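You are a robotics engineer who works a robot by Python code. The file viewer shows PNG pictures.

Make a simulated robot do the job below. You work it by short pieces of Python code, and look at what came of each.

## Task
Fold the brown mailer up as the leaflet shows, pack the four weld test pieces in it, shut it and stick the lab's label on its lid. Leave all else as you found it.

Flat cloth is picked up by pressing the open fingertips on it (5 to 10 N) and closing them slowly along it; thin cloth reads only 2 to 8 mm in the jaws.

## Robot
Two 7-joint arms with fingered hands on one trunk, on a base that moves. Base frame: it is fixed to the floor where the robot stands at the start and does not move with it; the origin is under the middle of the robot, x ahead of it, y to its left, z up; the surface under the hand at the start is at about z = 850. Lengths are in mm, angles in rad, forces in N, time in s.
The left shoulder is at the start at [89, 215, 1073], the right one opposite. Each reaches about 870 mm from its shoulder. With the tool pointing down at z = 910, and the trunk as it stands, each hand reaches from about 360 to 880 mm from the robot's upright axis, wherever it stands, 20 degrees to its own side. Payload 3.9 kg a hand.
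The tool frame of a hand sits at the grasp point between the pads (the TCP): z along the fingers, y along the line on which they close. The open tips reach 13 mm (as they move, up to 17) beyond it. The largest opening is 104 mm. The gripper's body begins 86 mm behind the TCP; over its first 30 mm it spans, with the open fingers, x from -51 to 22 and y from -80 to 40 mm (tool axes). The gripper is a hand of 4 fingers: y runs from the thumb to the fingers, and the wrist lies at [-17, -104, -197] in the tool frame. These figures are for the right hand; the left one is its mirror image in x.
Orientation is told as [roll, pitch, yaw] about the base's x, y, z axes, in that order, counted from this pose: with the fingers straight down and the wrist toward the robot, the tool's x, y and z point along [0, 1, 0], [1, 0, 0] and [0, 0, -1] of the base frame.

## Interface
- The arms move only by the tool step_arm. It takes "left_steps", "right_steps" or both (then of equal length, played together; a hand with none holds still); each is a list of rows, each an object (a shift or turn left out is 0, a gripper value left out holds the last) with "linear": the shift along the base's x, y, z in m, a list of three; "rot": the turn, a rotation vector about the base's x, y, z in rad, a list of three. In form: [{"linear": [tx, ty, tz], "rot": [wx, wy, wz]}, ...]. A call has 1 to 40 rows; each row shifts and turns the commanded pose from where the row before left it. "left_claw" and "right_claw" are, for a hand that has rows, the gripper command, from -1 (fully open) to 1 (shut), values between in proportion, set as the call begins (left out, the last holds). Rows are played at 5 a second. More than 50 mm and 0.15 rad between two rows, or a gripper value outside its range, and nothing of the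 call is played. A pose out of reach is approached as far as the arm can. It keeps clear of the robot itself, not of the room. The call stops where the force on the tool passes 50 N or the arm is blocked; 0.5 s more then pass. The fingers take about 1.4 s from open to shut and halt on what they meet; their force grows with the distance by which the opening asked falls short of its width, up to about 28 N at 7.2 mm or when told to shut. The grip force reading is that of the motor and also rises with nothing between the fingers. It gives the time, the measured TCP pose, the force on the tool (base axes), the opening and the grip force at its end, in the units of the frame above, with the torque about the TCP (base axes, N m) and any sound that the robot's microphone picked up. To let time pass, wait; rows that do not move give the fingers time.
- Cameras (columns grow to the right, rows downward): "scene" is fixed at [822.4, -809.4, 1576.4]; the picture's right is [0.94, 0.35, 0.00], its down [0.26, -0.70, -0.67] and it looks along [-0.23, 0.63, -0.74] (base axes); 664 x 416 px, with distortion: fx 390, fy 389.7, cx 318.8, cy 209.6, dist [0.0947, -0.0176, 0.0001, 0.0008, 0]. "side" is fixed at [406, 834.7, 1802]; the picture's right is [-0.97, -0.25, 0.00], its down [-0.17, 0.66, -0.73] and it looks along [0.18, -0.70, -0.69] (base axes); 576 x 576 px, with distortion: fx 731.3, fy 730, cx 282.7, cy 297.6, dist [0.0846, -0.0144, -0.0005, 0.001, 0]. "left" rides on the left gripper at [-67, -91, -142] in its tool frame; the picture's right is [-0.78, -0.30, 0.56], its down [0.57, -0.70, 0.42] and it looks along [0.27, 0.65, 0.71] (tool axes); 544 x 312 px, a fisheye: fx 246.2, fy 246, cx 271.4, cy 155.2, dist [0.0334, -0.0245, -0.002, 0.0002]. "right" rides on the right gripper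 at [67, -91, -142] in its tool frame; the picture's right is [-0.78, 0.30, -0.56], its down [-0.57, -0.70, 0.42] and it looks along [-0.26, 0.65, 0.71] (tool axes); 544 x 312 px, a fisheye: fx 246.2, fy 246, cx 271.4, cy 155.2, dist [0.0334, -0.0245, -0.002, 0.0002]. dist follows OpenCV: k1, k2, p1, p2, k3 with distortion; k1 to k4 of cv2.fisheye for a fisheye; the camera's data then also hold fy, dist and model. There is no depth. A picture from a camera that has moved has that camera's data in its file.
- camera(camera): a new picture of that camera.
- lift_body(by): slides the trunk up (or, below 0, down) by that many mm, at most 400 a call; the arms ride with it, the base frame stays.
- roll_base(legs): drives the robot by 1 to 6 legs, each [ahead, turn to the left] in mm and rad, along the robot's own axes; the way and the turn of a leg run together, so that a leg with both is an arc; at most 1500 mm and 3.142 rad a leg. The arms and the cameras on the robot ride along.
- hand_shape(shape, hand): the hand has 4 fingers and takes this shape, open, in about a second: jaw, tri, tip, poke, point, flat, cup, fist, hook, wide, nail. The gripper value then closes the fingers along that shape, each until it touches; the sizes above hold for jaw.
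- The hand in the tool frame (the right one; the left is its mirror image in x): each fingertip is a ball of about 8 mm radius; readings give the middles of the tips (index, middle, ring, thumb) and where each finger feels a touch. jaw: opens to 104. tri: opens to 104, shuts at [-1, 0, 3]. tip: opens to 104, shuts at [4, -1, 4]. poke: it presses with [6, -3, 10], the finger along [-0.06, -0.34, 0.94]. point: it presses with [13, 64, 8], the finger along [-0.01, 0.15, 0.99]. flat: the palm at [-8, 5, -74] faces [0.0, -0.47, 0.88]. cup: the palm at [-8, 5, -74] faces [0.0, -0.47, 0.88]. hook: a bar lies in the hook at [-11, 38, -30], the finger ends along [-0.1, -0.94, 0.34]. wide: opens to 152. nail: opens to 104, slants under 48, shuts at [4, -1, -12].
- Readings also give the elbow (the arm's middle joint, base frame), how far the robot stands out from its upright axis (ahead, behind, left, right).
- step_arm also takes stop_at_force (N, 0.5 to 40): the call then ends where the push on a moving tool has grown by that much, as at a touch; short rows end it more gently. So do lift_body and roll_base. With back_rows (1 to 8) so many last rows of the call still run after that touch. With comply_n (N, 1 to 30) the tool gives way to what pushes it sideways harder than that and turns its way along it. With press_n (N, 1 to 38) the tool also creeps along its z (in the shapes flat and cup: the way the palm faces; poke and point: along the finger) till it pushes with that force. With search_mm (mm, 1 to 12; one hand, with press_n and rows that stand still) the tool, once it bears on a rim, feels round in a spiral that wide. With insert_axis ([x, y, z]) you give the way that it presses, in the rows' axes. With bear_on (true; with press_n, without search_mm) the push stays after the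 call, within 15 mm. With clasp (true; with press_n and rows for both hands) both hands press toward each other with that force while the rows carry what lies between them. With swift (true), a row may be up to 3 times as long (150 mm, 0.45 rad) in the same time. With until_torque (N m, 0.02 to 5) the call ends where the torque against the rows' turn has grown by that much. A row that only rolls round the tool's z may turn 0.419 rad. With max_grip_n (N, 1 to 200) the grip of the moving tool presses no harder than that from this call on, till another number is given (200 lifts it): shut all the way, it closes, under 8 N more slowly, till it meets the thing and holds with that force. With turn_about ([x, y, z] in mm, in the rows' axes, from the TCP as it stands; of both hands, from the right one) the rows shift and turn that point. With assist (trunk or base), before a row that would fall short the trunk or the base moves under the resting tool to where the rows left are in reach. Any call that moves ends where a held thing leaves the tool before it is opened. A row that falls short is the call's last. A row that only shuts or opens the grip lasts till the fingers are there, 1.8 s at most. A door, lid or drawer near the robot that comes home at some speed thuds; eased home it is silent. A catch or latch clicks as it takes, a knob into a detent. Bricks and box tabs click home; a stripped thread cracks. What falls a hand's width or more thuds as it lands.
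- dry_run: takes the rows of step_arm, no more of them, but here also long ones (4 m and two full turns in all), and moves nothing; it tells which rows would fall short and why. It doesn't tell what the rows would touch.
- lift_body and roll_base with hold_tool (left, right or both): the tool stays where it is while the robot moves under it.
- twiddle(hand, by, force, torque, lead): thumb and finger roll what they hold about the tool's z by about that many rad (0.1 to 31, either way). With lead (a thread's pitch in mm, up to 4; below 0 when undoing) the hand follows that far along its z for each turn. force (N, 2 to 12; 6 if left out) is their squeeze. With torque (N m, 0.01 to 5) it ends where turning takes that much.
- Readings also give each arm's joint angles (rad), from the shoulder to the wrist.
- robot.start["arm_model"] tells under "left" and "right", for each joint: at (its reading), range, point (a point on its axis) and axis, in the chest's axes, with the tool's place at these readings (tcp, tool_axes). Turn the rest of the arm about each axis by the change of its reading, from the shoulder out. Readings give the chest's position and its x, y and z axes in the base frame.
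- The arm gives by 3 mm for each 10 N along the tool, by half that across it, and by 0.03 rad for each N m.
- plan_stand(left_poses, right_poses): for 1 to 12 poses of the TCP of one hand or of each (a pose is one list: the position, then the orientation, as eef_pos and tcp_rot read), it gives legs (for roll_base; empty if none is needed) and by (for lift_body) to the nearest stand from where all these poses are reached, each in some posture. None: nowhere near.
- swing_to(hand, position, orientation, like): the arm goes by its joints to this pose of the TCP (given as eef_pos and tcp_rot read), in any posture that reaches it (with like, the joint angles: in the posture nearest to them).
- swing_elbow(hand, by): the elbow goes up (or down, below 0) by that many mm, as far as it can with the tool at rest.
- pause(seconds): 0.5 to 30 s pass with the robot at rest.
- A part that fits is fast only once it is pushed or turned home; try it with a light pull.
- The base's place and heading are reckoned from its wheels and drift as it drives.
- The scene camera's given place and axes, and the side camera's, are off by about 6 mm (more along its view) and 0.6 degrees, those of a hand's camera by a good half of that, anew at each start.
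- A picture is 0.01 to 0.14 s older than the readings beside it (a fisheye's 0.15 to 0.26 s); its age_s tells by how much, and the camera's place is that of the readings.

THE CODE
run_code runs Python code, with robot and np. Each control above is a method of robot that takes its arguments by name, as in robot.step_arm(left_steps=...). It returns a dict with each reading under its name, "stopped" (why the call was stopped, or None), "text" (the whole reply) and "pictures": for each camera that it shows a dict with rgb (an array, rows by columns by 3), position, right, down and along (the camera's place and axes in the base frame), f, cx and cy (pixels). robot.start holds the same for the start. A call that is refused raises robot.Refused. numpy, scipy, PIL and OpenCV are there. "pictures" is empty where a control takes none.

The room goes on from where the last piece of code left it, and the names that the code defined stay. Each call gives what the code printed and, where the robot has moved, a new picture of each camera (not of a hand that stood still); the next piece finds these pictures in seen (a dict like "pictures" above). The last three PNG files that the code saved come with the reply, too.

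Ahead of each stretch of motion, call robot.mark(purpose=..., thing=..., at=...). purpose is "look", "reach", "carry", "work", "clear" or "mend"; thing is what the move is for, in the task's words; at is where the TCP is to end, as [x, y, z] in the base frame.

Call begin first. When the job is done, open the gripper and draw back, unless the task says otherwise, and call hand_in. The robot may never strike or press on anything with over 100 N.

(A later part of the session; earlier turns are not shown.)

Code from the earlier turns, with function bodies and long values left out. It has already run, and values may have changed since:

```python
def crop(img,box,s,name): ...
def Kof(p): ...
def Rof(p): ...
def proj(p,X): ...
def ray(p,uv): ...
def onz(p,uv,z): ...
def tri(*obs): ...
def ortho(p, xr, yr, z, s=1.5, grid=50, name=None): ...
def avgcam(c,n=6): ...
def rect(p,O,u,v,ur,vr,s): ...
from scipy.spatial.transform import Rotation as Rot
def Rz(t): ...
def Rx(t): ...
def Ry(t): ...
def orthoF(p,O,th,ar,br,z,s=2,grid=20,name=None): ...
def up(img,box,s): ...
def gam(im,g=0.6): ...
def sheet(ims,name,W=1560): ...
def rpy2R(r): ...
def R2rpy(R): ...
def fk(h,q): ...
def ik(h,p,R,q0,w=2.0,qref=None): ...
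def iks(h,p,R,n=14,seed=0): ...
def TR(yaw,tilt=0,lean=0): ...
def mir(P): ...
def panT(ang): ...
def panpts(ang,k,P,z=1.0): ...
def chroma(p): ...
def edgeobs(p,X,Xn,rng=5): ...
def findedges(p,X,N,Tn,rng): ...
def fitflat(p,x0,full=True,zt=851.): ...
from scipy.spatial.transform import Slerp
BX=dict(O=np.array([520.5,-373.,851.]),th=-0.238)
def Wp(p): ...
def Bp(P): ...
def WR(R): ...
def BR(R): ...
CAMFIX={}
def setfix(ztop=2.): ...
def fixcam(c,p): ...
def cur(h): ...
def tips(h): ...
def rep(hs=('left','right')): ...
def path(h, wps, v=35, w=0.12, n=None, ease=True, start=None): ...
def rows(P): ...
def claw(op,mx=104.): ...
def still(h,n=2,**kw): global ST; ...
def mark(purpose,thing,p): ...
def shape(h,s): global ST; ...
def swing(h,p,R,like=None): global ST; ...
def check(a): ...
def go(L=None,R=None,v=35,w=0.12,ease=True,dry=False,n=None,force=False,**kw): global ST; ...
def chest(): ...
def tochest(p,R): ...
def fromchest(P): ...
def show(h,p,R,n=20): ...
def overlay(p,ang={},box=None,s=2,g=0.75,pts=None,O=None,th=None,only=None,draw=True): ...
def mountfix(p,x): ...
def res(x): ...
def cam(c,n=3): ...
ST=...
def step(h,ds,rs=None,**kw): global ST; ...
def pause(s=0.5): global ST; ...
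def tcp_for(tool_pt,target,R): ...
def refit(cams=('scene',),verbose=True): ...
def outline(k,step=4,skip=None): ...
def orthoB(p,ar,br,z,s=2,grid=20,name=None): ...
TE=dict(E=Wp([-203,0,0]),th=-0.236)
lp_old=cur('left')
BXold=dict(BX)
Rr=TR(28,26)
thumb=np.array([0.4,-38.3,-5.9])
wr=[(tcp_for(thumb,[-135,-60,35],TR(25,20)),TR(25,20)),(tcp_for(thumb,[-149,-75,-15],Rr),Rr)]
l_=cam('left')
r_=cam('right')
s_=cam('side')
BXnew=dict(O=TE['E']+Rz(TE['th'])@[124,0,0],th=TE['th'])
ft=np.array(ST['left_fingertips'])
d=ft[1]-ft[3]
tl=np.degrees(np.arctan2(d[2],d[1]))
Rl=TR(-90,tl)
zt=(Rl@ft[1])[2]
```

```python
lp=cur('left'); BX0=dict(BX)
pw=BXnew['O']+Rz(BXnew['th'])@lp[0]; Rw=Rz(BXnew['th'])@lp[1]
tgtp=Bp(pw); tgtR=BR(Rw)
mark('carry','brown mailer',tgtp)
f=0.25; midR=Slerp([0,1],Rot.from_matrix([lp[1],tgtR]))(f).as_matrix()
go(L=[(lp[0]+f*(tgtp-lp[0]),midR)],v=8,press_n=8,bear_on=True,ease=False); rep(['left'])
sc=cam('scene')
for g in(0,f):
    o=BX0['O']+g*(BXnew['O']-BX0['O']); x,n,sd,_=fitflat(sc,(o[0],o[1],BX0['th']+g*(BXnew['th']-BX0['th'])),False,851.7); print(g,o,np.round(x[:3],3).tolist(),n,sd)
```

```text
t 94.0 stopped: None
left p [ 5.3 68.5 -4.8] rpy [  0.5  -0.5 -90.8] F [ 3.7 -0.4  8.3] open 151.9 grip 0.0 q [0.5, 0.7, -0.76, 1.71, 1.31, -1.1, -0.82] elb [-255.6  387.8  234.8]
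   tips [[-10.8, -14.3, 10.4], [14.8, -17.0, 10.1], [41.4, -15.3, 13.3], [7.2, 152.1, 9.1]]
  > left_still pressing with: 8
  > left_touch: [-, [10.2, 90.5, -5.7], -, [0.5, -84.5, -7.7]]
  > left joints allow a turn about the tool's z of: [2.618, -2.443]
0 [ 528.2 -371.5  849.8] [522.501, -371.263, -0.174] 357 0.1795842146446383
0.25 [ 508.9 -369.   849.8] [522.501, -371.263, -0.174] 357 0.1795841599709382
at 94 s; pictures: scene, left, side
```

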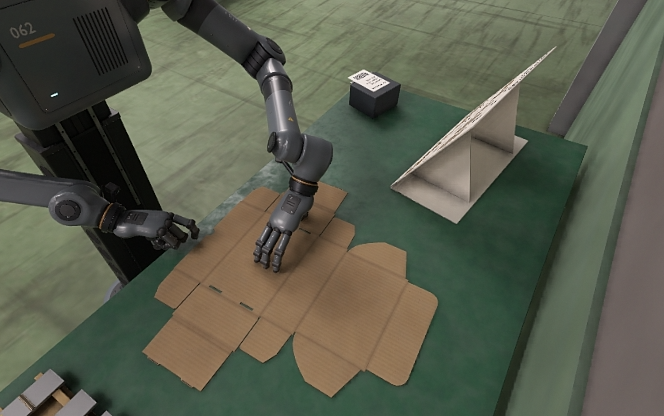

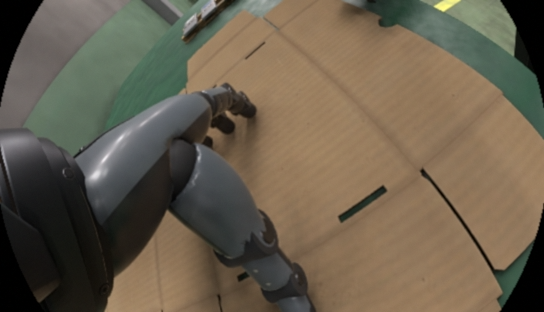

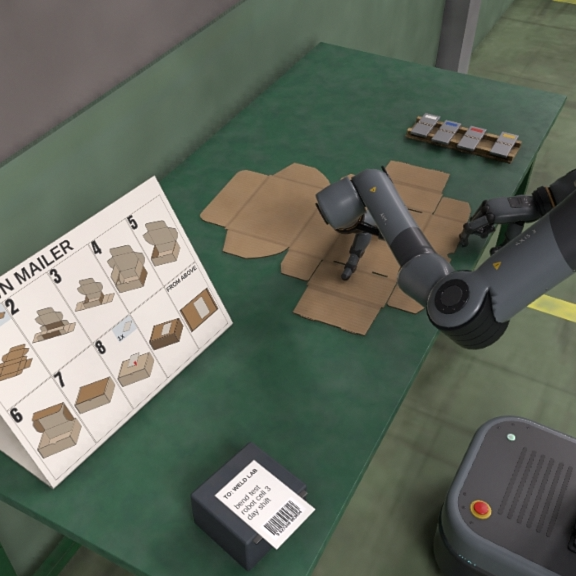

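```python
refit(('scene','side'))
mark('mend','brown mailer',[22,80,10])
go(L=[([22,80,16],TR(-90))],v=20)
shape('left','flat'); pause(); rep(['left']); print(ST['left_fingertips'])
```

```text
scene [522.5001, -371.2717, -0.1738] 356 0.18
side [522.6871, -371.7901, -0.1739] 297 0.18
t 96.6 stopped: None
left p [21.4 82.5 11.9] rpy [ -0.2  -0.1 -89.7] F [0.8 0.3 0.2] open 96.0 grip 0.1 q [0.51, 0.73, -0.73, 1.73, 1.32, -1.12, -0.79] elb [-244.5  398.5  241. ]
   tips [[5.6, -12.8, 37.1], [33.0, -22.1, 31.0], [61.2, -14.8, 35.6], [-20.5, 26.0, 59.2]]
  > left_mean force: [0.18, -0.34, 0.19]
  > right_mean force: [0.07, -0.02, 0.21]
[[-16.3, 95.2, -24.9], [11.1, 104.7, -18.9], [39.3, 97.5, -23.7], [-42.3, 56.4, -47.0]]
at 97 s; pictures: scene, left, side
```

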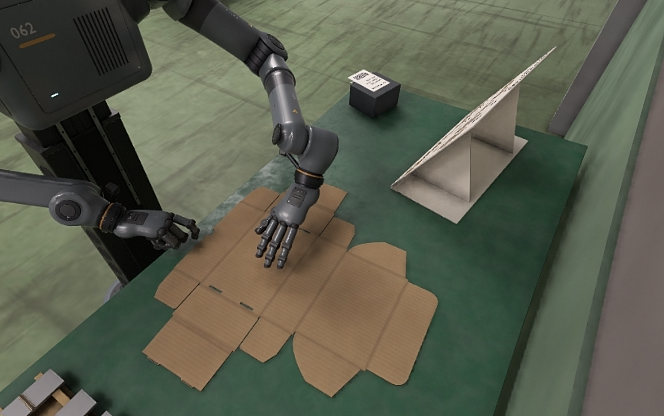

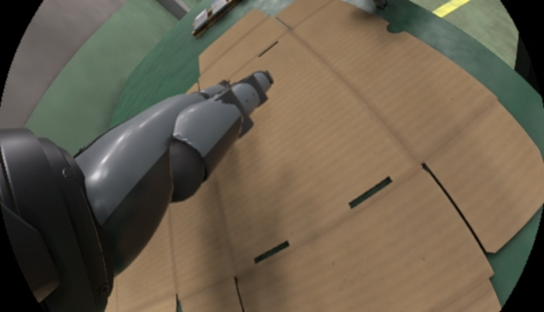

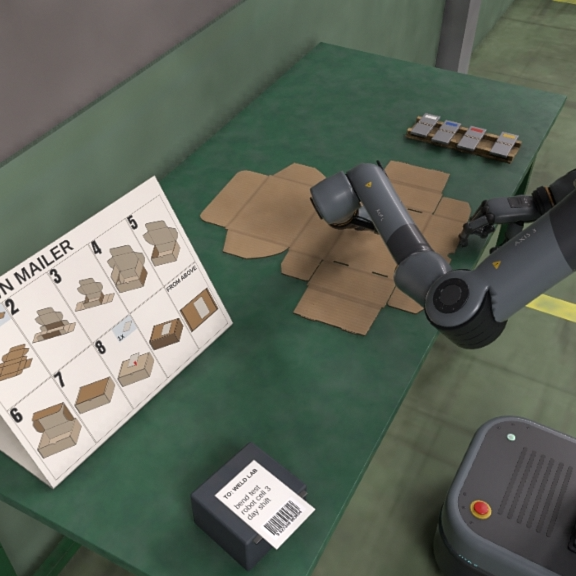

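```python
ft=np.array(ST['left_fingertips']); Rl=TR(-90,5)
p=tcp_for(ft[1],[40,-15,12.5],Rl)
mark('reach','brown mailer',p)
go(L=[(p,Rl)],v=12)
still('left',5,press_n=14,bear_on=True); rep(['left'])
lp=cur('left'); BX0=dict(BX)
pw=BXnew['O']+Rz(BXnew['th'])@lp[0]; Rw=Rz(BXnew['th'])@lp[1]
tgtp=Bp(pw); tgtR=BR(Rw)
mark('carry','brown mailer',tgtp)
f=0.3; midR=Slerp([0,1],Rot.from_matrix([lp[1],tgtR]))(f).as_matrix()
go(L=[(lp[0]+f*(tgtp-lp[0]),midR)],v=8,press_n=14,bear_on=True,ease=False); rep(['left'])
sc=cam('scene')
for g in(0,f):
    o=BX0['O']+g*(BXnew['O']-BX0['O']); x,n,sd,_=fitflat(sc,(o[0],o[1],BX0['th']+g*(BXnew['th']-BX0['th'])),False,851.7); print(g,o,np.round(x[:3],3).tolist(),n,sd)
```

```text
t 99.4 stopped: None
left p [ 27.4  90.6 -27.7] rpy [  0.3  -6.6 -90.4] F [-0.3 -1.6  9.3] open 0.1 grip 0.1 q [0.46, 0.68, -0.69, 1.58, 1.45, -1.05, -1.03] elb [-252.1  393.5  227.1]
   tips [[9.7, -3.7, 8.2], [37.4, -15.5, 7.0], [65.8, -4.1, 9.1], [-14.3, 40.6, 25.4]]
  > left_mean force: [-0.07, -0.23, 5.52]
  > left_still pressing with: 14
  > left_touch: [[-17.0, 96.7, -18.5], [11.1, 108.2, -18.0], [38.8, 96.9, -18.7], -]
  > right_mean force: [0.19, 0.29, -0.17]
  > left joints allow a turn about the tool's z of: [2.443, -2.443]
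t 100.5 stopped: None
left p [ 11.7  91.7 -27.9] rpy [  0.4  -7.7 -90. ] F [ 4.4  0.1 13.7] open 96.2 grip 0.0 q [0.41, 0.71, -0.68, 1.65, 1.44, -1.03, -1.01] elb [-269.   401.9  225.2]
   tips [[-5.4, 1.4, 8.0], [22.9, -11.8, 6.9], [50.5, -0.8, 8.3], [-29.7, 42.4, 26.1]]
  > left_still pressing with: 14
  > left_touch: [[-16.9, 94.4, -17.8], [11.6, 106.8, -16.3], [39.0, 96.0, -17.9], -]
  > left joints allow a turn about the tool's z of: [2.618, -2.443]
0 [ 522.6 -371.5  849.8] [516.097, -368.564, -0.173] 355 0.18449279763131707
0.3 [ 501.1 -368.5  849.8] [516.097, -368.564, -0.173] 355 0.18449254166835322
at 100 s; pictures: scene, left, side
```

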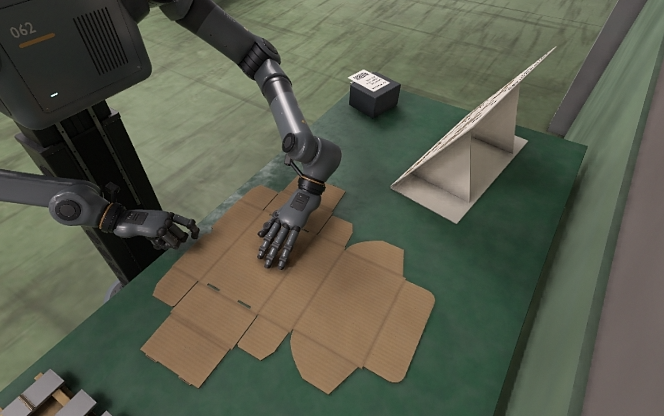

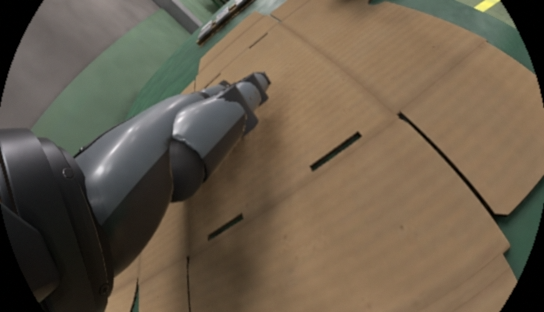

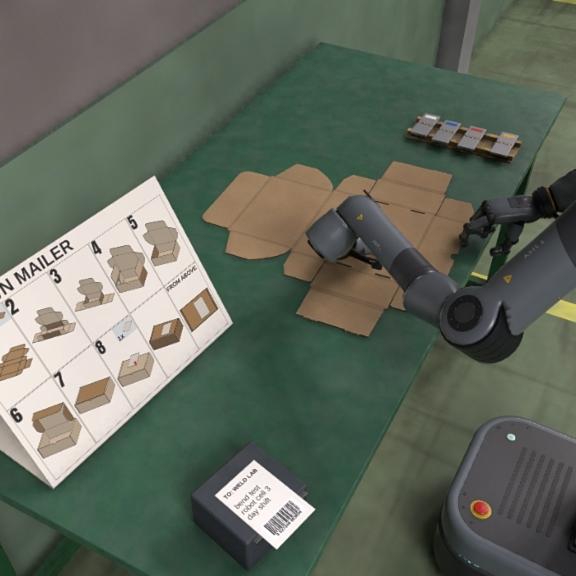

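```python
pause(); rep(['left'])
sc=cam('scene'); x,n,sd,_=fitflat(sc,(512,-368,-.175),False,851.7); print(np.round(x[:3],3).tolist(),n,sd, Bp([x[0],x[1],850]))
```

```text
t 101.0 stopped: None
left p [ 11.5  91.6 -28. ] rpy [  0.4  -7.9 -90. ] F [ 5.1 -0.4 14.5] open 96.2 grip 0.1 q [0.4, 0.71, -0.68, 1.64, 1.44, -1.03, -1.01] elb [-269.   401.9  225.2]
   tips [[-5.7, 1.4, 8.1], [22.7, -11.8, 7.1], [50.2, -0.9, 8.4], [-29.9, 42.5, 26.2]]
  > left_mean force: [4.91, -1.31, 13.34]
  > left_still pressing with: 14
  > left_touch: [[-16.9, 93.8, -17.7], [11.2, 106.0, -16.1], [38.7, 96.1, -16.4], -]
  > right_mean force: [0.2, 0.03, 0.02]
[516.101, -368.567, -0.173] 357 0.18379760221433517 [-6.9  1.8  0.2]
at 101 s; pictures: scene, side
```

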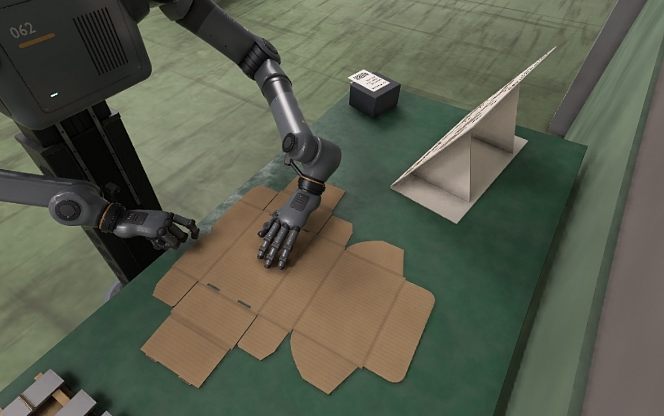

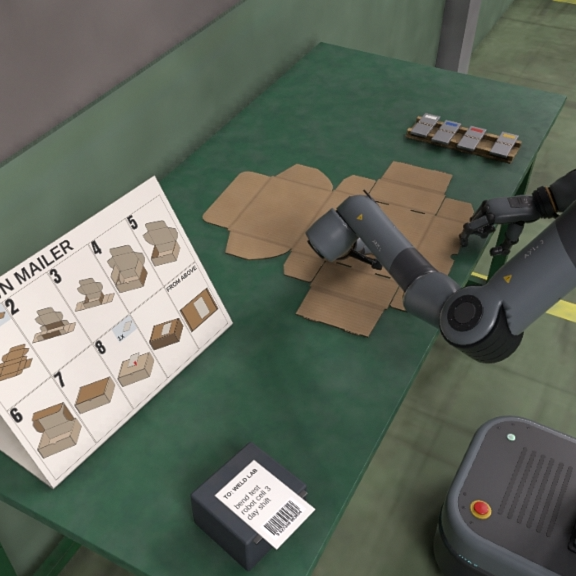

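```python
t0=tips('left')[1]; x0_=x.copy()
step('left',[[-7,1.2,0]]*4,[[0,0,-.6]]*4,press_n=14,bear_on=True); rep(['left'])
sc=cam('scene')
for g in(0,-14,-28):
    x,n,sd,_=fitflat(sc,(x0_[0]+g,x0_[1]-g*.2,x0_[2]),False,851.7); print(np.round(x[:3],3).tolist(),n,sd, Bp([x[0],x[1],850]))
print(tips('left')[1]-t0)
```

```text
t 102.3 stopped: None
left p [-16.7  97.  -27.5] rpy [  0.5  -8.  -92.8] F [ 5.2 -0.  15.1] open 96.2 grip 0.0 q [0.35, 0.75, -0.67, 1.74, 1.45, -1.03, -1.03] elb [-280.6  413.8  224. ]
   tips [[-37.3, 6.8, 10.3], [-10.8, -6.7, 6.8], [17.4, 2.8, 9.2], [-60.6, 50.1, 26.7]]
  > left_still pressing with: 14
  > left_touch: [[-16.4, 93.5, -17.2], [11.0, 105.6, -16.1], [39.5, 96.4, -17.1], -]
  > left joints allow a turn about the tool's z of: [2.793, -2.269]
[506.425, -362.52, -0.179] 342 0.18407226949202696 [-17.5   6.1   0.2]
[506.425, -362.52, -0.179] 342 0.1840723578415866 [-17.5   6.1   0.2]
[506.425, -362.52, -0.179] 342 0.18407290721921826 [-17.5   6.1   0.2]
[-33.4   5.1  -0.3]
at 102 s; pictures: scene, left, side
```

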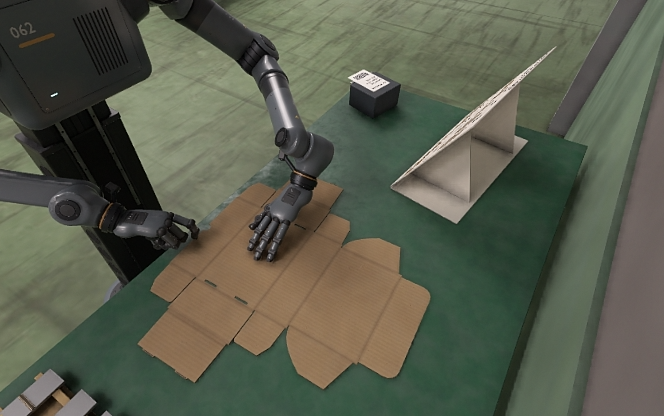

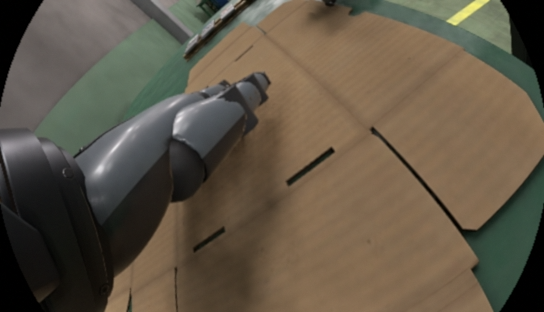

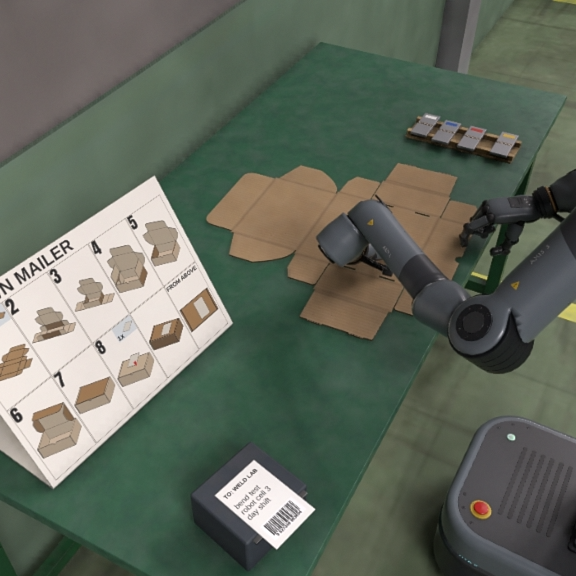

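```python
refit(('scene','side'))
print('robot axis in box frame',Bp(np.r_[ST['robot x, y, heading'][:2],850]),ST['robot x, y, heading'][2]-BX['th'])
FLAT=np.array([[-16.3,95.2,-24.9],[11.1,104.7,-18.9],[39.3,97.5,-23.7],[-42.3,56.4,-47.0]])
for yaw,tl in((-20,4),(-25,8)):
    Rl=TR(yaw,tl); p=tcp_for(FLAT[1],[388,-35,8],Rl)
    go(L=[([0,95,30],TR(-85,5)),(p+[-60,20,35],Rl),(p,Rl)],dry=True)
    pc,Rc=tochest(p,Rl)
    for dz in(0,80,150):
        q,e=ik('left',pc+[0,0,dz],Rc,[1.0,.2,-.5,.8,1,-1,0],w=.5); print(yaw,tl,dz,np.round(q,2).tolist(),round(e,1))
```

```text
scene [506.4455, -362.5036, -0.1788] 341 0.18
side [506.6564, -363.6447, -0.1786] 321 0.18
robot axis in box frame [-492.7   28.4    0.2] -0.08633362219067098
17 ['left hand would fall short: row 16, 17 (row 16: the arm is stretched; short by 10.0 mm and 0.0 rad; the last pose is in reach with the trunk moved by -50.0 mm; with assist the robot looks for a place from which the rows are in reach)']
-20 4 0 [1.25, 0.06, -2.0, 0.36, 1.55, -0.31, 0.67] 9.9
-20 4 80 [1.04, 0.11, -0.7, 0.65, 0.49, -0.78, 0.41] 0.0
-20 4 150 [1.04, 0.19, -0.65, 0.87, 0.49, -0.97, 0.43] 0.0
16 ['left hand would fall short: row 15, 16 (row 15: the arm is stretched; short by 10.0 mm and 0.0 rad; the last pose is in reach with the trunk moved by -50.0 mm; with assist the robot looks for a place from which the rows are in reach)']
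-25 8 0 [1.21, 0.08, -1.94, 0.36, 1.55, -0.21, 0.53] 9.1
-25 8 80 [0.98, 0.14, -0.65, 0.71, 0.51, -0.69, 0.28] 0.0
-25 8 150 [0.98, 0.22, -0.61, 0.93, 0.51, -0.89, 0.31] 0.0
at 102 s; pictures: scene, side
```

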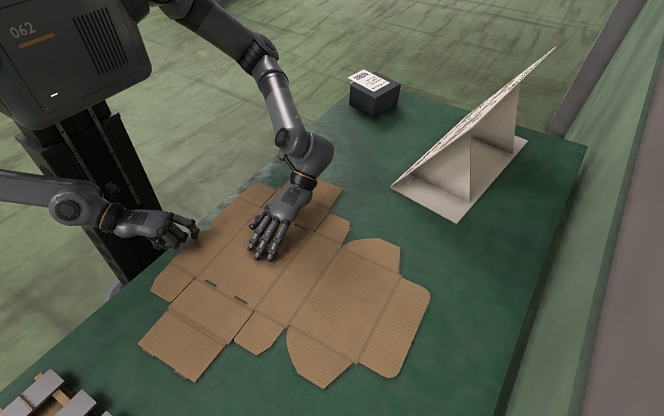

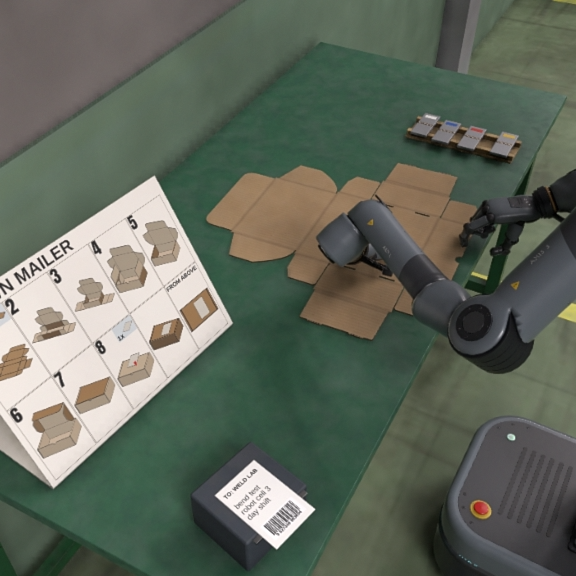

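```python
Rl=TR(-15,2); p=tcp_for(FLAT[1],[388,-32,8],Rl)
mark('reach','brown mailer',p)
go(L=[([5,95,20],TR(-85,5)),(p+[-55,15,85],Rl)]); 
ST=robot.lift_body(by=-60,hold_tool='right'); rep()
go(L=[(p+[0,0,6],Rl)],v=20)
step('left',[[0,0,-2]]*8,stop_at_force=2.5); rep()
```

```text
t 107.3 stopped: None
left p [226.3   1.6   2. ] rpy [ -0.5   0.8 -16.3] F [-0.7  0.7 -0.3] open 0.1 grip 0.1 q [0.83, 0.24, -0.72, 1.12, 0.38, -1.06, 0.61] elb [-160.   238.5  191.7]
   tips [[311.3, -39.2, 21.8], [330.8, -17.5, 18.6], [329.2, 11.2, 21.9], [269.3, -53.4, 48.8]]
right p [-173.9  -61.9   -5. ] rpy [  0.2 -25.6  24.7] F [ 0.6 -0.3  0.8] open 57.7 grip 0.1 q [-0.7, 0.61, -0.76, 2.36, -0.57, -0.41, 0.58] elb [-631.5 -317.3  170.2]
   tips [[-151.8, -40.9, 15.1], [-189.0, -80.5, 34.3], [-187.9, -102.0, 40.9], [-207.3, -76.5, -14.6]]
t 110.4 stopped: stopped in row 6 (left hand): the force on the tool changed by as much as was asked; the commanded pose now lies on the row's line, as far along as the tool got
left p [282.8 -17.1 -15.9] rpy [ -0.3  -1.9 -14.7] F [-0.7 -0.3  1.2] open 96.1 grip 0.1 q [1.09, 0.05, -0.76, 0.51, 0.48, -0.75, 0.55] elb [-133.7  161.8  244.3]
   tips [[369.7, -56.5, 11.0], [388.1, -33.6, 7.5], [384.4, -4.5, 8.6], [325.1, -70.5, 33.4]]
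right p [-173.9  -61.9   -5.5] rpy [  0.2 -25.7  24.6] F [-0.8 -0.3  0.6] open 57.7 grip 0.2 q [-0.7, 0.61, -0.76, 2.36, -0.57, -0.41, 0.58] elb [-631.5 -317.3  170.2]
   tips [[-151.8, -41.0, 14.6], [-189.2, -80.5, 33.8], [-188.0, -102.0, 40.3], [-207.3, -76.4, -15.2]]
  > left_touch: [-, [11.2, 104.9, -13.4], -, -]
  > left joints allow a turn about the tool's z of: [0.349, -0.349]
  > stopped in row 6 (left hand): the force on the tool changed by as much as was asked; the commanded pose now lies on the row's line, as far along as the tool got
at 110 s; pictures: scene, left, side
```

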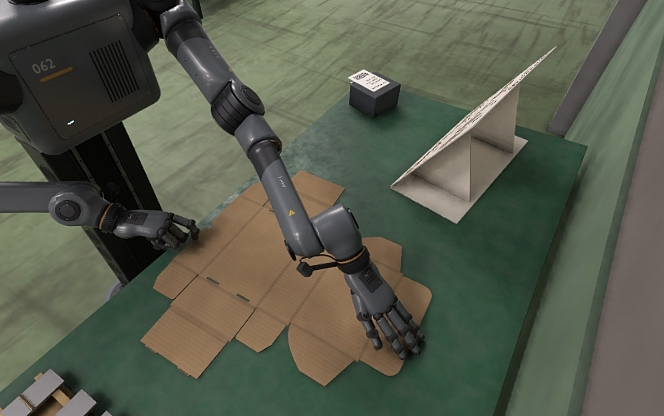

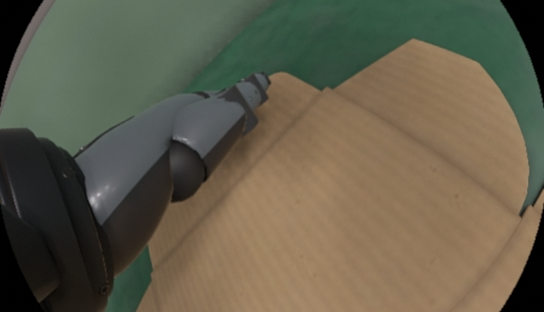

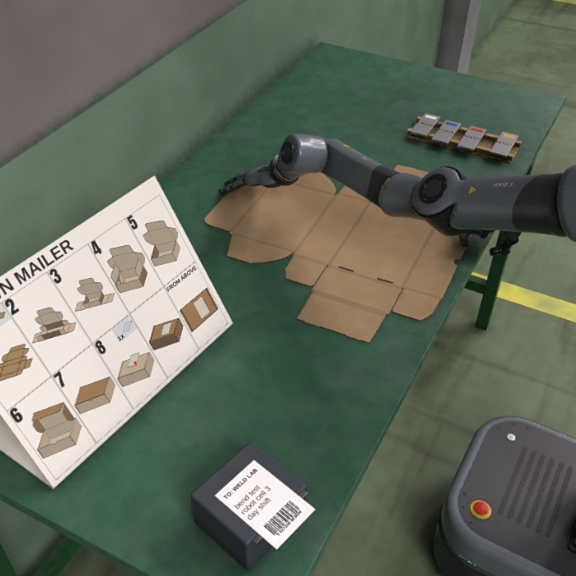

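```python
def refit(cams=('scene','side'),verbose=True,guess=None):
    xs=[]; g=guess or (BX['O'][0],BX['O'][1],BX['th'])
    for c in cams:
        x,n,sd,_=fitflat(cam(c),g,False,851.7); 
        if n>120 and sd<0.3: xs.append(x[:3])
        if verbose: print(c,np.round(x[:3],4).tolist(),n,round(sd,2))
    assert xs
    x=np.mean(xs,0); BX.update(O=np.array([x[0],x[1],BX['O'][2]]),th=x[2])
def tedge(b=0):  # a of the table edge in the box frame
    n=Rz(TE['th'])[:,0]; return float(((TE['E']-Wp([0,b,0]))@n)/(Rz(BX['th'])[:,0]@n))
refit(); rep(); print(tedge(),BX['th']-TE['th'])
```

```text
scene [508.1793, -356.2739, -0.184] 294 0.17
side [508.472, -356.7701, -0.1836] 216 0.18
t 110.4 stopped: stopped in row 6 (left hand): the force on the tool changed by as much as was asked; the commanded pose now lies on the row's line, as far along as the tool got
left p [282.3 -22.4 -15.9] rpy [ -0.3  -1.9 -14.4] F [-0.7 -0.3  1.2] open 96.1 grip 0.1 q [1.09, 0.05, -0.76, 0.51, 0.48, -0.75, 0.55] elb [-135.1  154.3  244.3]
   tips [[369.4, -61.4, 11.0], [387.7, -38.3, 7.5], [383.9, -9.2, 8.6], [324.9, -75.6, 33.4]]
right p [-174.1  -69.6   -5.5] rpy [  0.2 -25.7  24.9] F [-0.7 -0.3  0.6] open 57.7 grip 0.2 q [-0.7, 0.61, -0.76, 2.36, -0.57, -0.41, 0.58] elb [-630.4 -327.3  170.2]
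   tips [[-152.1, -48.5, 14.6], [-189.3, -88.3, 33.8], [-188.0, -109.8, 40.3], [-207.5, -84.3, -15.2]]
  > left_touch: [-, [11.2, 104.9, -13.4], -, -]
  > left joints allow a turn about the tool's z of: [0.349, -0.349]
  > stopped in row 6 (left hand): the force on the tool changed by as much as was asked; the commanded pose now lies on the row's line, as far along as the tool got
-178.84699698018187 0.05217939870600377
at 110 s; pictures: none, as the robot has not moved
```

```python
mark('carry','brown mailer',cur('left')[0]+[-26,-19,0])
step('left',[[-4,0,-1.2],[-4,-1,0]]+[[-4.5,-4.5,0]]*4); rep(['left'])
o=Wp([-20,-4,0]); refit(guess=(o[0],o[1],BX['th']-.04)); print(tedge(),BX['th']-TE['th']); print(tips('left'))
```

```text
t 112.1 stopped: None
left p [257.4 -41.5 -16. ] rpy [ -0.3  -2.2 -14.4] F [ 1.5 -0.3  1.1] open 96.1 grip 0.0 q [0.97, 0.09, -0.76, 0.75, 0.35, -0.86, 0.65] elb [-149.7  171.6  216. ]
   tips [[344.5, -81.7, 12.1], [362.7, -57.3, 8.0], [359.5, -26.6, 11.5], [299.8, -94.6, 33.5]]
  > left_touch: [-, [10.4, 100.8, -15.2], -, -]
  > left joints allow a turn about the tool's z of: [0.524, -0.524]
scene [492.0081, -353.8282, -0.2238] 288 0.19
side [492.099, -354.1622, -0.2238] 242 0.18
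-162.2037212730654 0.01216494159587872
[[364.  -66.7  12.1]
 [381.1 -41.6   8. ]
 [376.7 -11.1  11.5]
 [319.8 -81.4  33.5]]
at 112 s; pictures: scene, left, side
```

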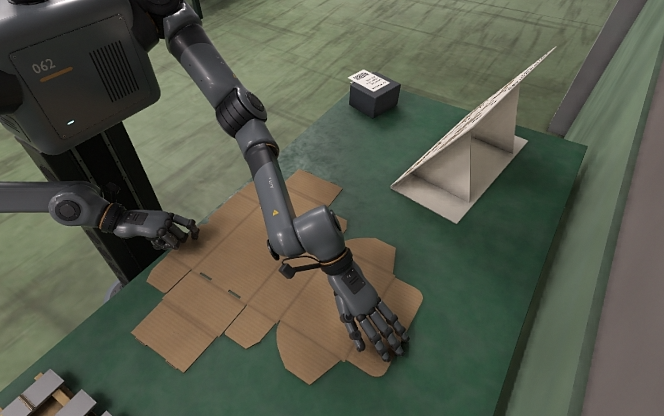

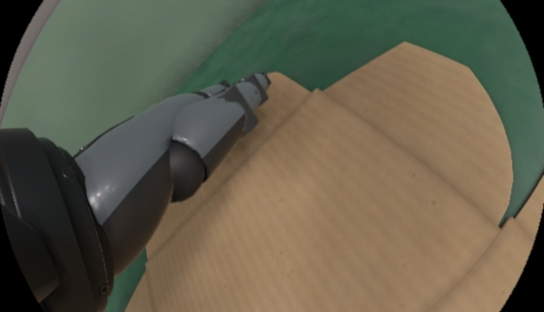

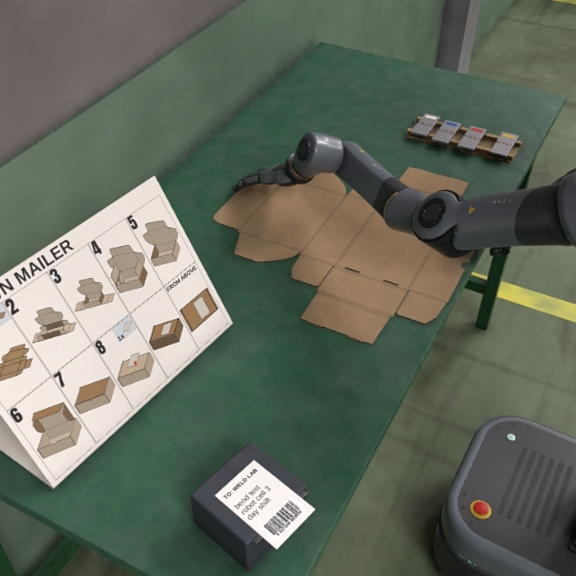

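```python
mark('carry','brown mailer',cur('left')[0]+[-124,5,0])
ST=robot.roll_base(legs=[[-124,0]]); print(ST['robot x, y, heading'])
o=Wp([-124,8,0]); refit(guess=(o[0],o[1],BX['th']-.03)); print(tedge(),BX['th']-TE['th']); rep()
```

```text
[-89.7, -219.2, -0.266]
scene [371.7579, -311.1241, -0.2542] 231 0.18
side [372.0381, -312.0263, -0.2542] 201 0.22
-35.45423371908977 -0.01820369134539479
t 114.1 stopped: None
left p [282.3 -32.4 -17.2] rpy [ -0.3  -2.1 -10.4] F [-0.4  0.7  1.7] open 96.1 grip 0.0 q [0.97, 0.09, -0.76, 0.75, 0.35, -0.86, 0.65] elb [-141.8  152.7  217.2]
   tips [[373.3, -66.7, 11.5], [388.4, -40.8, 6.7], [383.2, -10.4, 10.2], [328.3, -82.4, 32.2]]
right p [-146.7  -90.5   -6.2] rpy [  0.2 -25.6  28.9] F [ 0.4 -0.5 -0.4] open 57.7 grip 0.1 q [-0.7, 0.61, -0.76, 2.36, -0.57, -0.41, 0.58] elb [-585.4 -377.6  169.4]
   tips [[-126.3, -67.9, 13.9], [-160.5, -110.2, 33.1], [-157.7, -131.6, 39.7], [-179.0, -107.6, -15.8]]
  > left_touch: [-, [11.0, 106.0, -12.8], -, -]
at 114 s; pictures: scene, right, left, side
```

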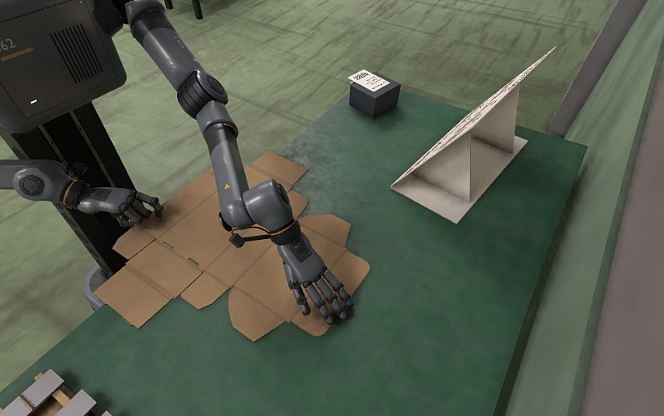

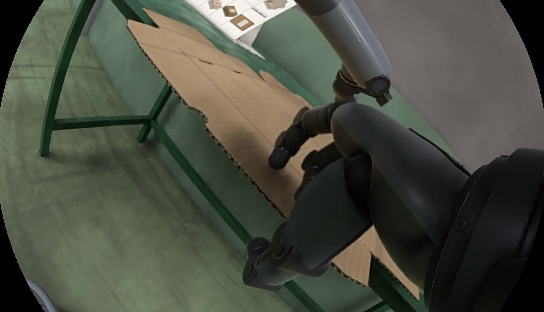

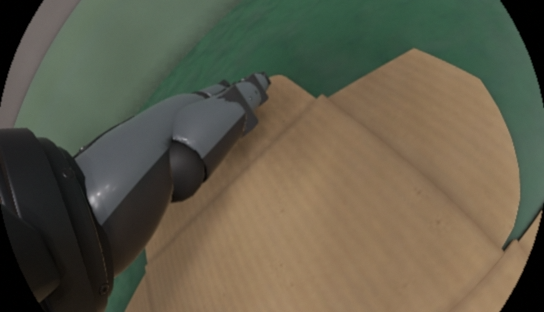

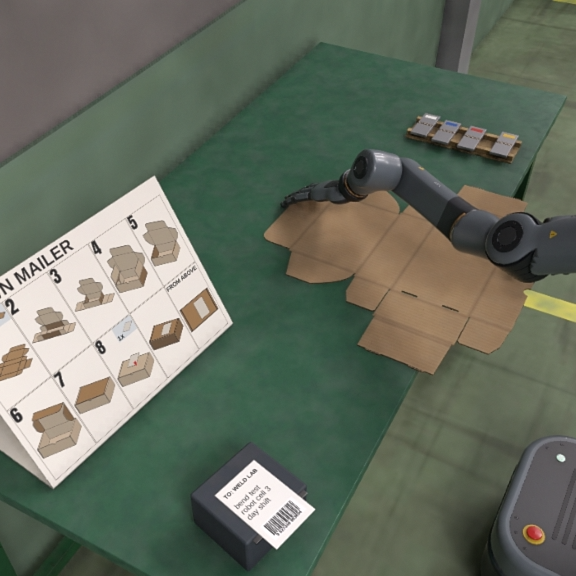

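```python
l_=cam('left',4); r_=cam('right',4)
o=Wp([6,0,0])
for p in(l_,r_):
    x,n,sd,_=fitflat(p,(o[0],o[1],BX['th']),False,851.7); print(np.round(x[:3],4).tolist(),n,round(sd,2),Bp([x[0],x[1],850]),Bp(np.array([x[0],x[1],850])+Rz(x[2])@[250,-100,0]),Bp(np.array([x[0],x[1],850])+Rz(x[2])@[-154,0,0]))
sheet([overlay(l_,s=1.4),overlay(r_,s=1.4)],'a.png')
```

```text
[375.7086, -314.158, -0.2595] 68 0.95 [ 4.3 -1.5  0.2] [ 253.8 -102.9    0.2] [-149.7   -0.7    0.2]
[376.3657, -305.0755, -0.252] 185 0.37 [2.7 7.4 0.2] [252.9 -92.    0.2] [-151.3    7.1    0.2]
at 114 s; pictures: a.png
```

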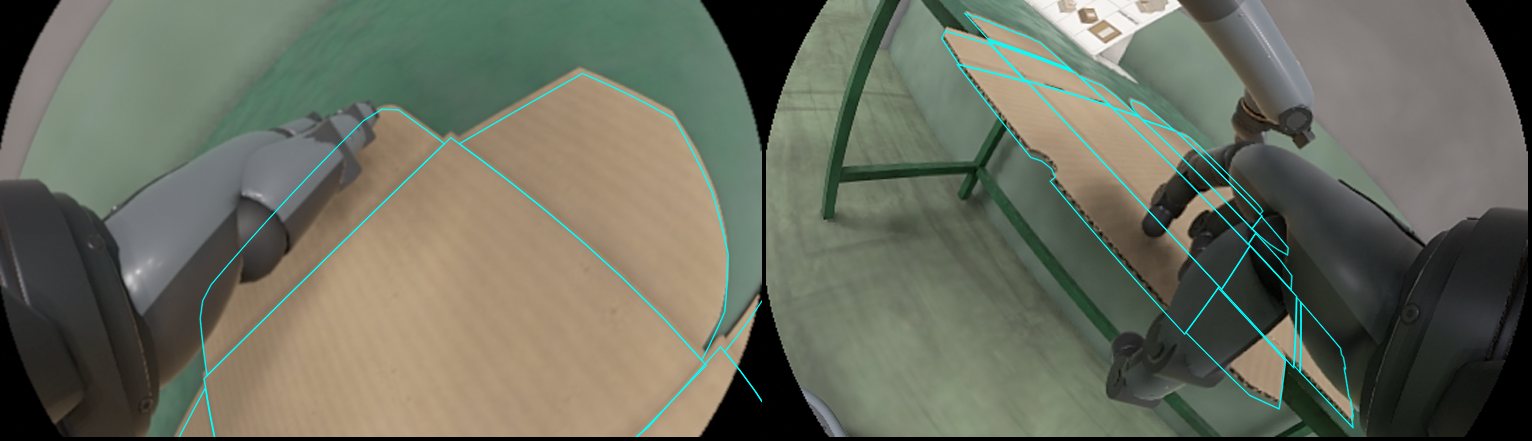

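```python
def shiftworld(d,dth=0):
    # the room as seen in the robot's reckoned frame moves by d (box frame) and turns by dth about the box's middle
    O=BX['O'].copy(); dw=Rz(BX['th'])@np.array(d,float); Z=Rz(dth); f=lambda P:O+dw+Z@(P-O)
    for c in CAMFIX:
        Rc,t=CAMFIX[c]; CAMFIX[c]=(Z@Rc,f(t))
    TE.update(E=f(TE['E']),th=TE['th']+dth); BX.update(O=O+dw,th=BX['th']+dth)
shiftworld([4.5,0,0])
mark('reach','brown mailer',[25,40,14])
p0,R0l=cur('left')
go(L=[(p0+[3,0,20],R0l),([120,30,50],TR(-60,2)),([25,40,30],TR(-90,2))])
ST=robot.lift_body(by=60,hold_tool='both')
shape('left','jaw')
def wallpt(th,rho=68,off=10.5):
    t=np.radians(th); return np.array([-76.5-rho*np.cos(t)-off*np.sin(t),0,2+rho*np.sin(t)-off*np.cos(t)])
thumb=np.array([0.4,-38.0,-6.3]); Rr=TR(22,26)
go(L=[([25,40,17],TR(-90,2))],R=[(tcp_for(thumb,[-146,-85,-13],Rr),Rr)],v=12)
mark('work','brown mailer',[25,40,13])
still('left',5,press_n=22,bear_on=True); rep()
```

```text
t 124.0 stopped: None
left p [24.7 40.  12.2] rpy [  0.5  -2.4 -90.2] F [-2.2  2.9 21.9] open 95.4 grip 0.1 q [0.46, 0.68, -0.7, 1.77, 1.31, -1.17, -0.85] elb [-247.9  349.8  222.1]
   tips [[13.1, -14.5, 10.8], [35.7, -19.1, 11.6], [60.0, -19.8, 15.7], [24.2, 101.9, 8.6]]
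right p [-115.4  -71.3    2.4] rpy [ -0.2 -26.1  22. ] F [-0.2  0.6 -0.2] open 57.9 grip 0.0 q [-0.67, 0.29, -0.72, 2.09, -0.7, -0.34, 0.58] elb [-582.  -293.9  190.5]
   tips [[-92.5, -51.3, 22.6], [-131.9, -89.0, 41.6], [-131.8, -110.5, 48.3], [-150.4, -83.8, -8.0]]
  > left_mean force: [-1.08, 1.61, 15.06]
  > left_still pressing with: 22
  > left_touch: [-, [9.6, 61.5, 12.0], -, [-1.0, -63.2, 7.3]]
  > right_mean force: [0.09, -0.1, -0.28]
  > left joints allow a turn about the tool's z of: [2.618, -2.443]
at 124 s; pictures: scene, right, left, side
```

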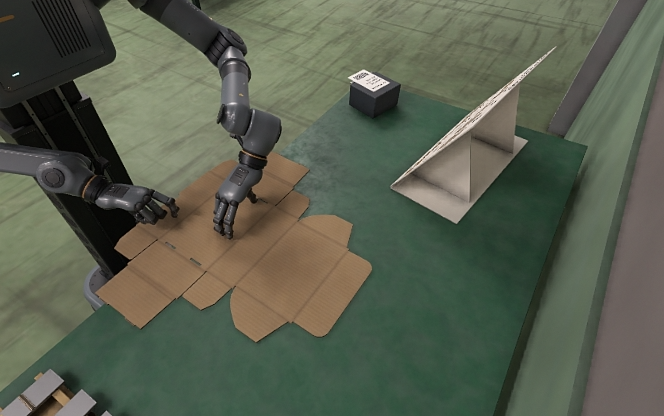

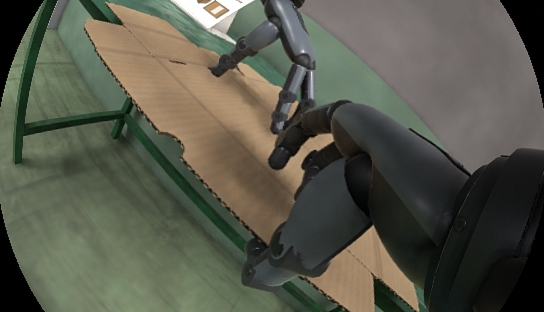

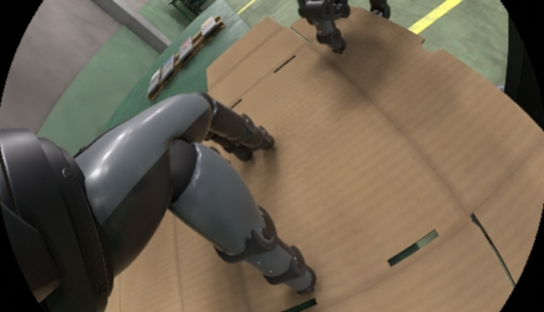

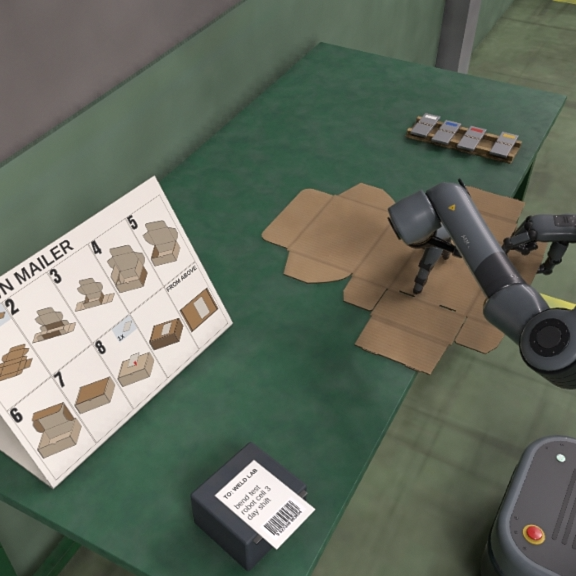

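```python
l_=cam('left',4)
x,n,sd,_=fitflat(l_,(BX['O'][0],BX['O'][1],BX['th']),False,851.7); print('left',Bp([x[0],x[1],850]),x[2]-BX['th'],n,sd)
x,n,sd,_=fitflat(cam('scene'),(BX['O'][0],BX['O'][1],BX['th']),False,851.7); print('scene',Bp([x[0],x[1],850]),x[2]-BX['th'],n,sd)
def arcF(ths,b=-85,rho=68):
    return [(tcp_for(thumb,wallpt(t,rho)+[0,b,0],Rr),Rr) for t in ths]
mark('work','brown mailer',arcF([25])[0][0])
go(R=[(tcp_for(thumb,[-145,-85,-9.5],Rr),Rr)]+arcF([10,25]),v=8); pause(); rep(); print(ST['right_torque'])
sheet([overlay(cam('left'),{'F':25},s=1.4),overlay(cam('right'),{'F':25},s=1.4)],'a.png')
```

```text
left [-2.2 -3.9  0.2] 0.008725970168430824 47 0.17621993258377705
scene [3.9 2.4 0.2] -0.0007210704967985926 251 0.17440399524571087
t 126.8 stopped: None
left p [25.  40.3 13.4] rpy [  0.5  -2.2 -90. ] F [-2.7  3.5 23.5] open 100.7 grip 0.1 q [0.46, 0.68, -0.7, 1.77, 1.3, -1.17, -0.84] elb [-247.2  349.   223.5]
   tips [[13.7, -14.2, 11.8], [35.5, -19.9, 12.1], [60.6, -19.4, 16.8], [24.7, 100.0, 10.3]]
right p [-107.4  -71.4   28.7] rpy [  0.1 -26.1  21.9] F [-1.8 -0.8 -4. ] open 58.5 grip 0.1 q [-0.62, 0.34, -0.76, 2.18, -0.64, -0.46, 0.56] elb [-574.6 -311.7  187.5]
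   tips [[-84.5, -51.5, 49.0], [-123.8, -89.3, 67.9], [-123.7, -110.8, 74.4], [-141.4, -85.0, 17.7]]
  > left_mean force: [-0.89, 4.49, 22.41]
  > left_still pressing with: 22
  > left_touch: [-, [8.4, 62.7, 11.9], -, [0.5, -61.4, 6.9]]
  > right_mean force: [-1.09, -0.31, -4.64]
  > right_touch: [-, -, -, [-1.3, -33.7, -10.6]]
[-0.01, -0.17, -0.02]
at 127 s; pictures: scene, right, left, side, a.png
```

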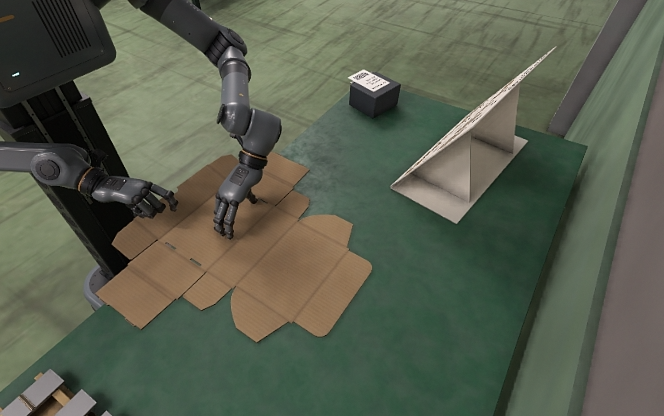

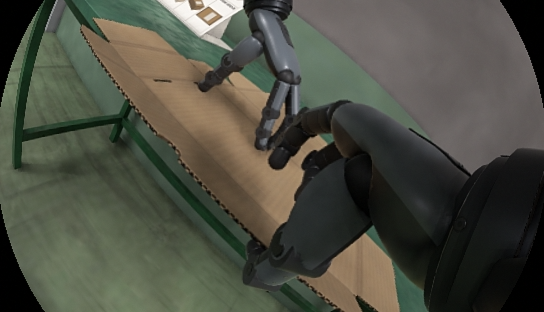

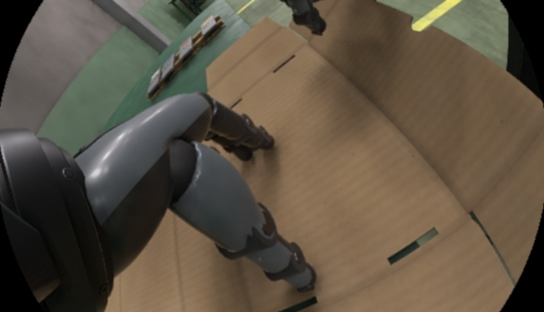

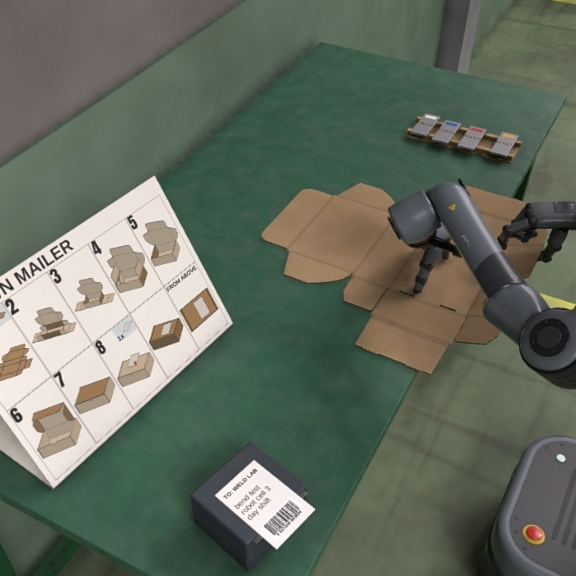

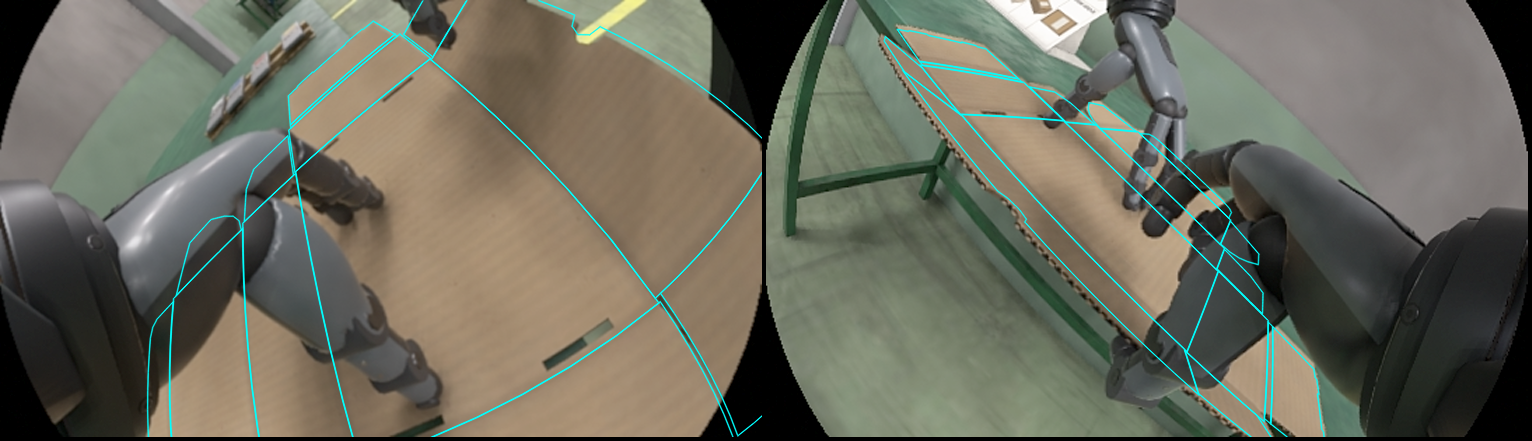

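```python
mark('work','brown mailer',arcF([125])[0][0])
go(R=arcF([40,55,70],rho=66),v=12); rep(['right']); print(ST['right_torque'])
go(R=arcF([85,100,112,125],rho=66),v=12); pause(); rep(); print(ST['right_torque'])
sheet([overlay(cam('left'),{'F':123},s=1.4),overlay(cam('right'),{'F':123},s=1.4),overlay(cam('scene'),{'F':123},box=(70,120,330,330),s=3),overlay(cam('side'),{'F':123},box=(340,170,560,380),s=3)],'a.png')
```

```text
t 128.7 stopped: None
right p [-76.6 -71.   72.9] rpy [  0.2 -26.1  21.9] F [-2.7 -0.2 -3.2] open 58.2 grip 0.1 q [-0.47, 0.38, -0.77, 2.28, -0.5, -0.66, 0.52] elb [-531.1 -328.1  170.5]
   tips [[-53.6, -51.2, 93.2], [-92.9, -89.0, 112.0], [-92.8, -110.5, 118.5], [-111.3, -83.4, 61.6]]
  > left_still pressing with: 22
  > left_touch: [-, [9.4, 63.4, 12.0], -, [-1.5, -62.1, 7.6]]
  > right_touch: [-, -, -, [-0.7, -31.8, -6.9]]
  > right joints allow a turn about the tool's z of: [0.349, -5.585]
[0.03, -0.07, -0.03]
t 131.3 stopped: None
left p [25.8 39.5 12.8] rpy [  0.6  -2.2 -89.7] F [ 1.1  0.5 20.7] open 102.0 grip 0.0 q [0.46, 0.68, -0.7, 1.78, 1.3, -1.16, -0.83] elb [-247.2  349.   223.5]
   tips [[13.9, -16.4, 10.7], [36.6, -20.1, 12.2], [61.6, -20.1, 16.1], [25.0, 100.3, 10.0]]
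right p [-11.  -70.4  75.6] rpy [  0.3 -25.9  21.8] F [-5.1  0.9  0.2] open 58.2 grip 0.0 q [-0.25, 0.35, -0.71, 2.17, -0.33, -0.74, 0.49] elb [-463. -328.  146.]
   tips [[12.0, -50.6, 95.8], [-27.2, -88.4, 114.8], [-27.1, -109.9, 121.3], [-45.2, -84.9, 66.0]]
  > left_mean force: [1.39, 0.1, 20.95]
  > left_still pressing with: 22
  > left_touch: [-, [9.1, 63.4, 11.8], -, [0.2, -61.4, 6.6]]
  > right_mean force: [-4.21, 1.65, 0.72]
  > right_touch: [-, -, -, [-4.9, -35.3, 3.4]]
[0.02, 0.07, -0.06]
at 131 s; pictures: scene, right, side, a.png
```

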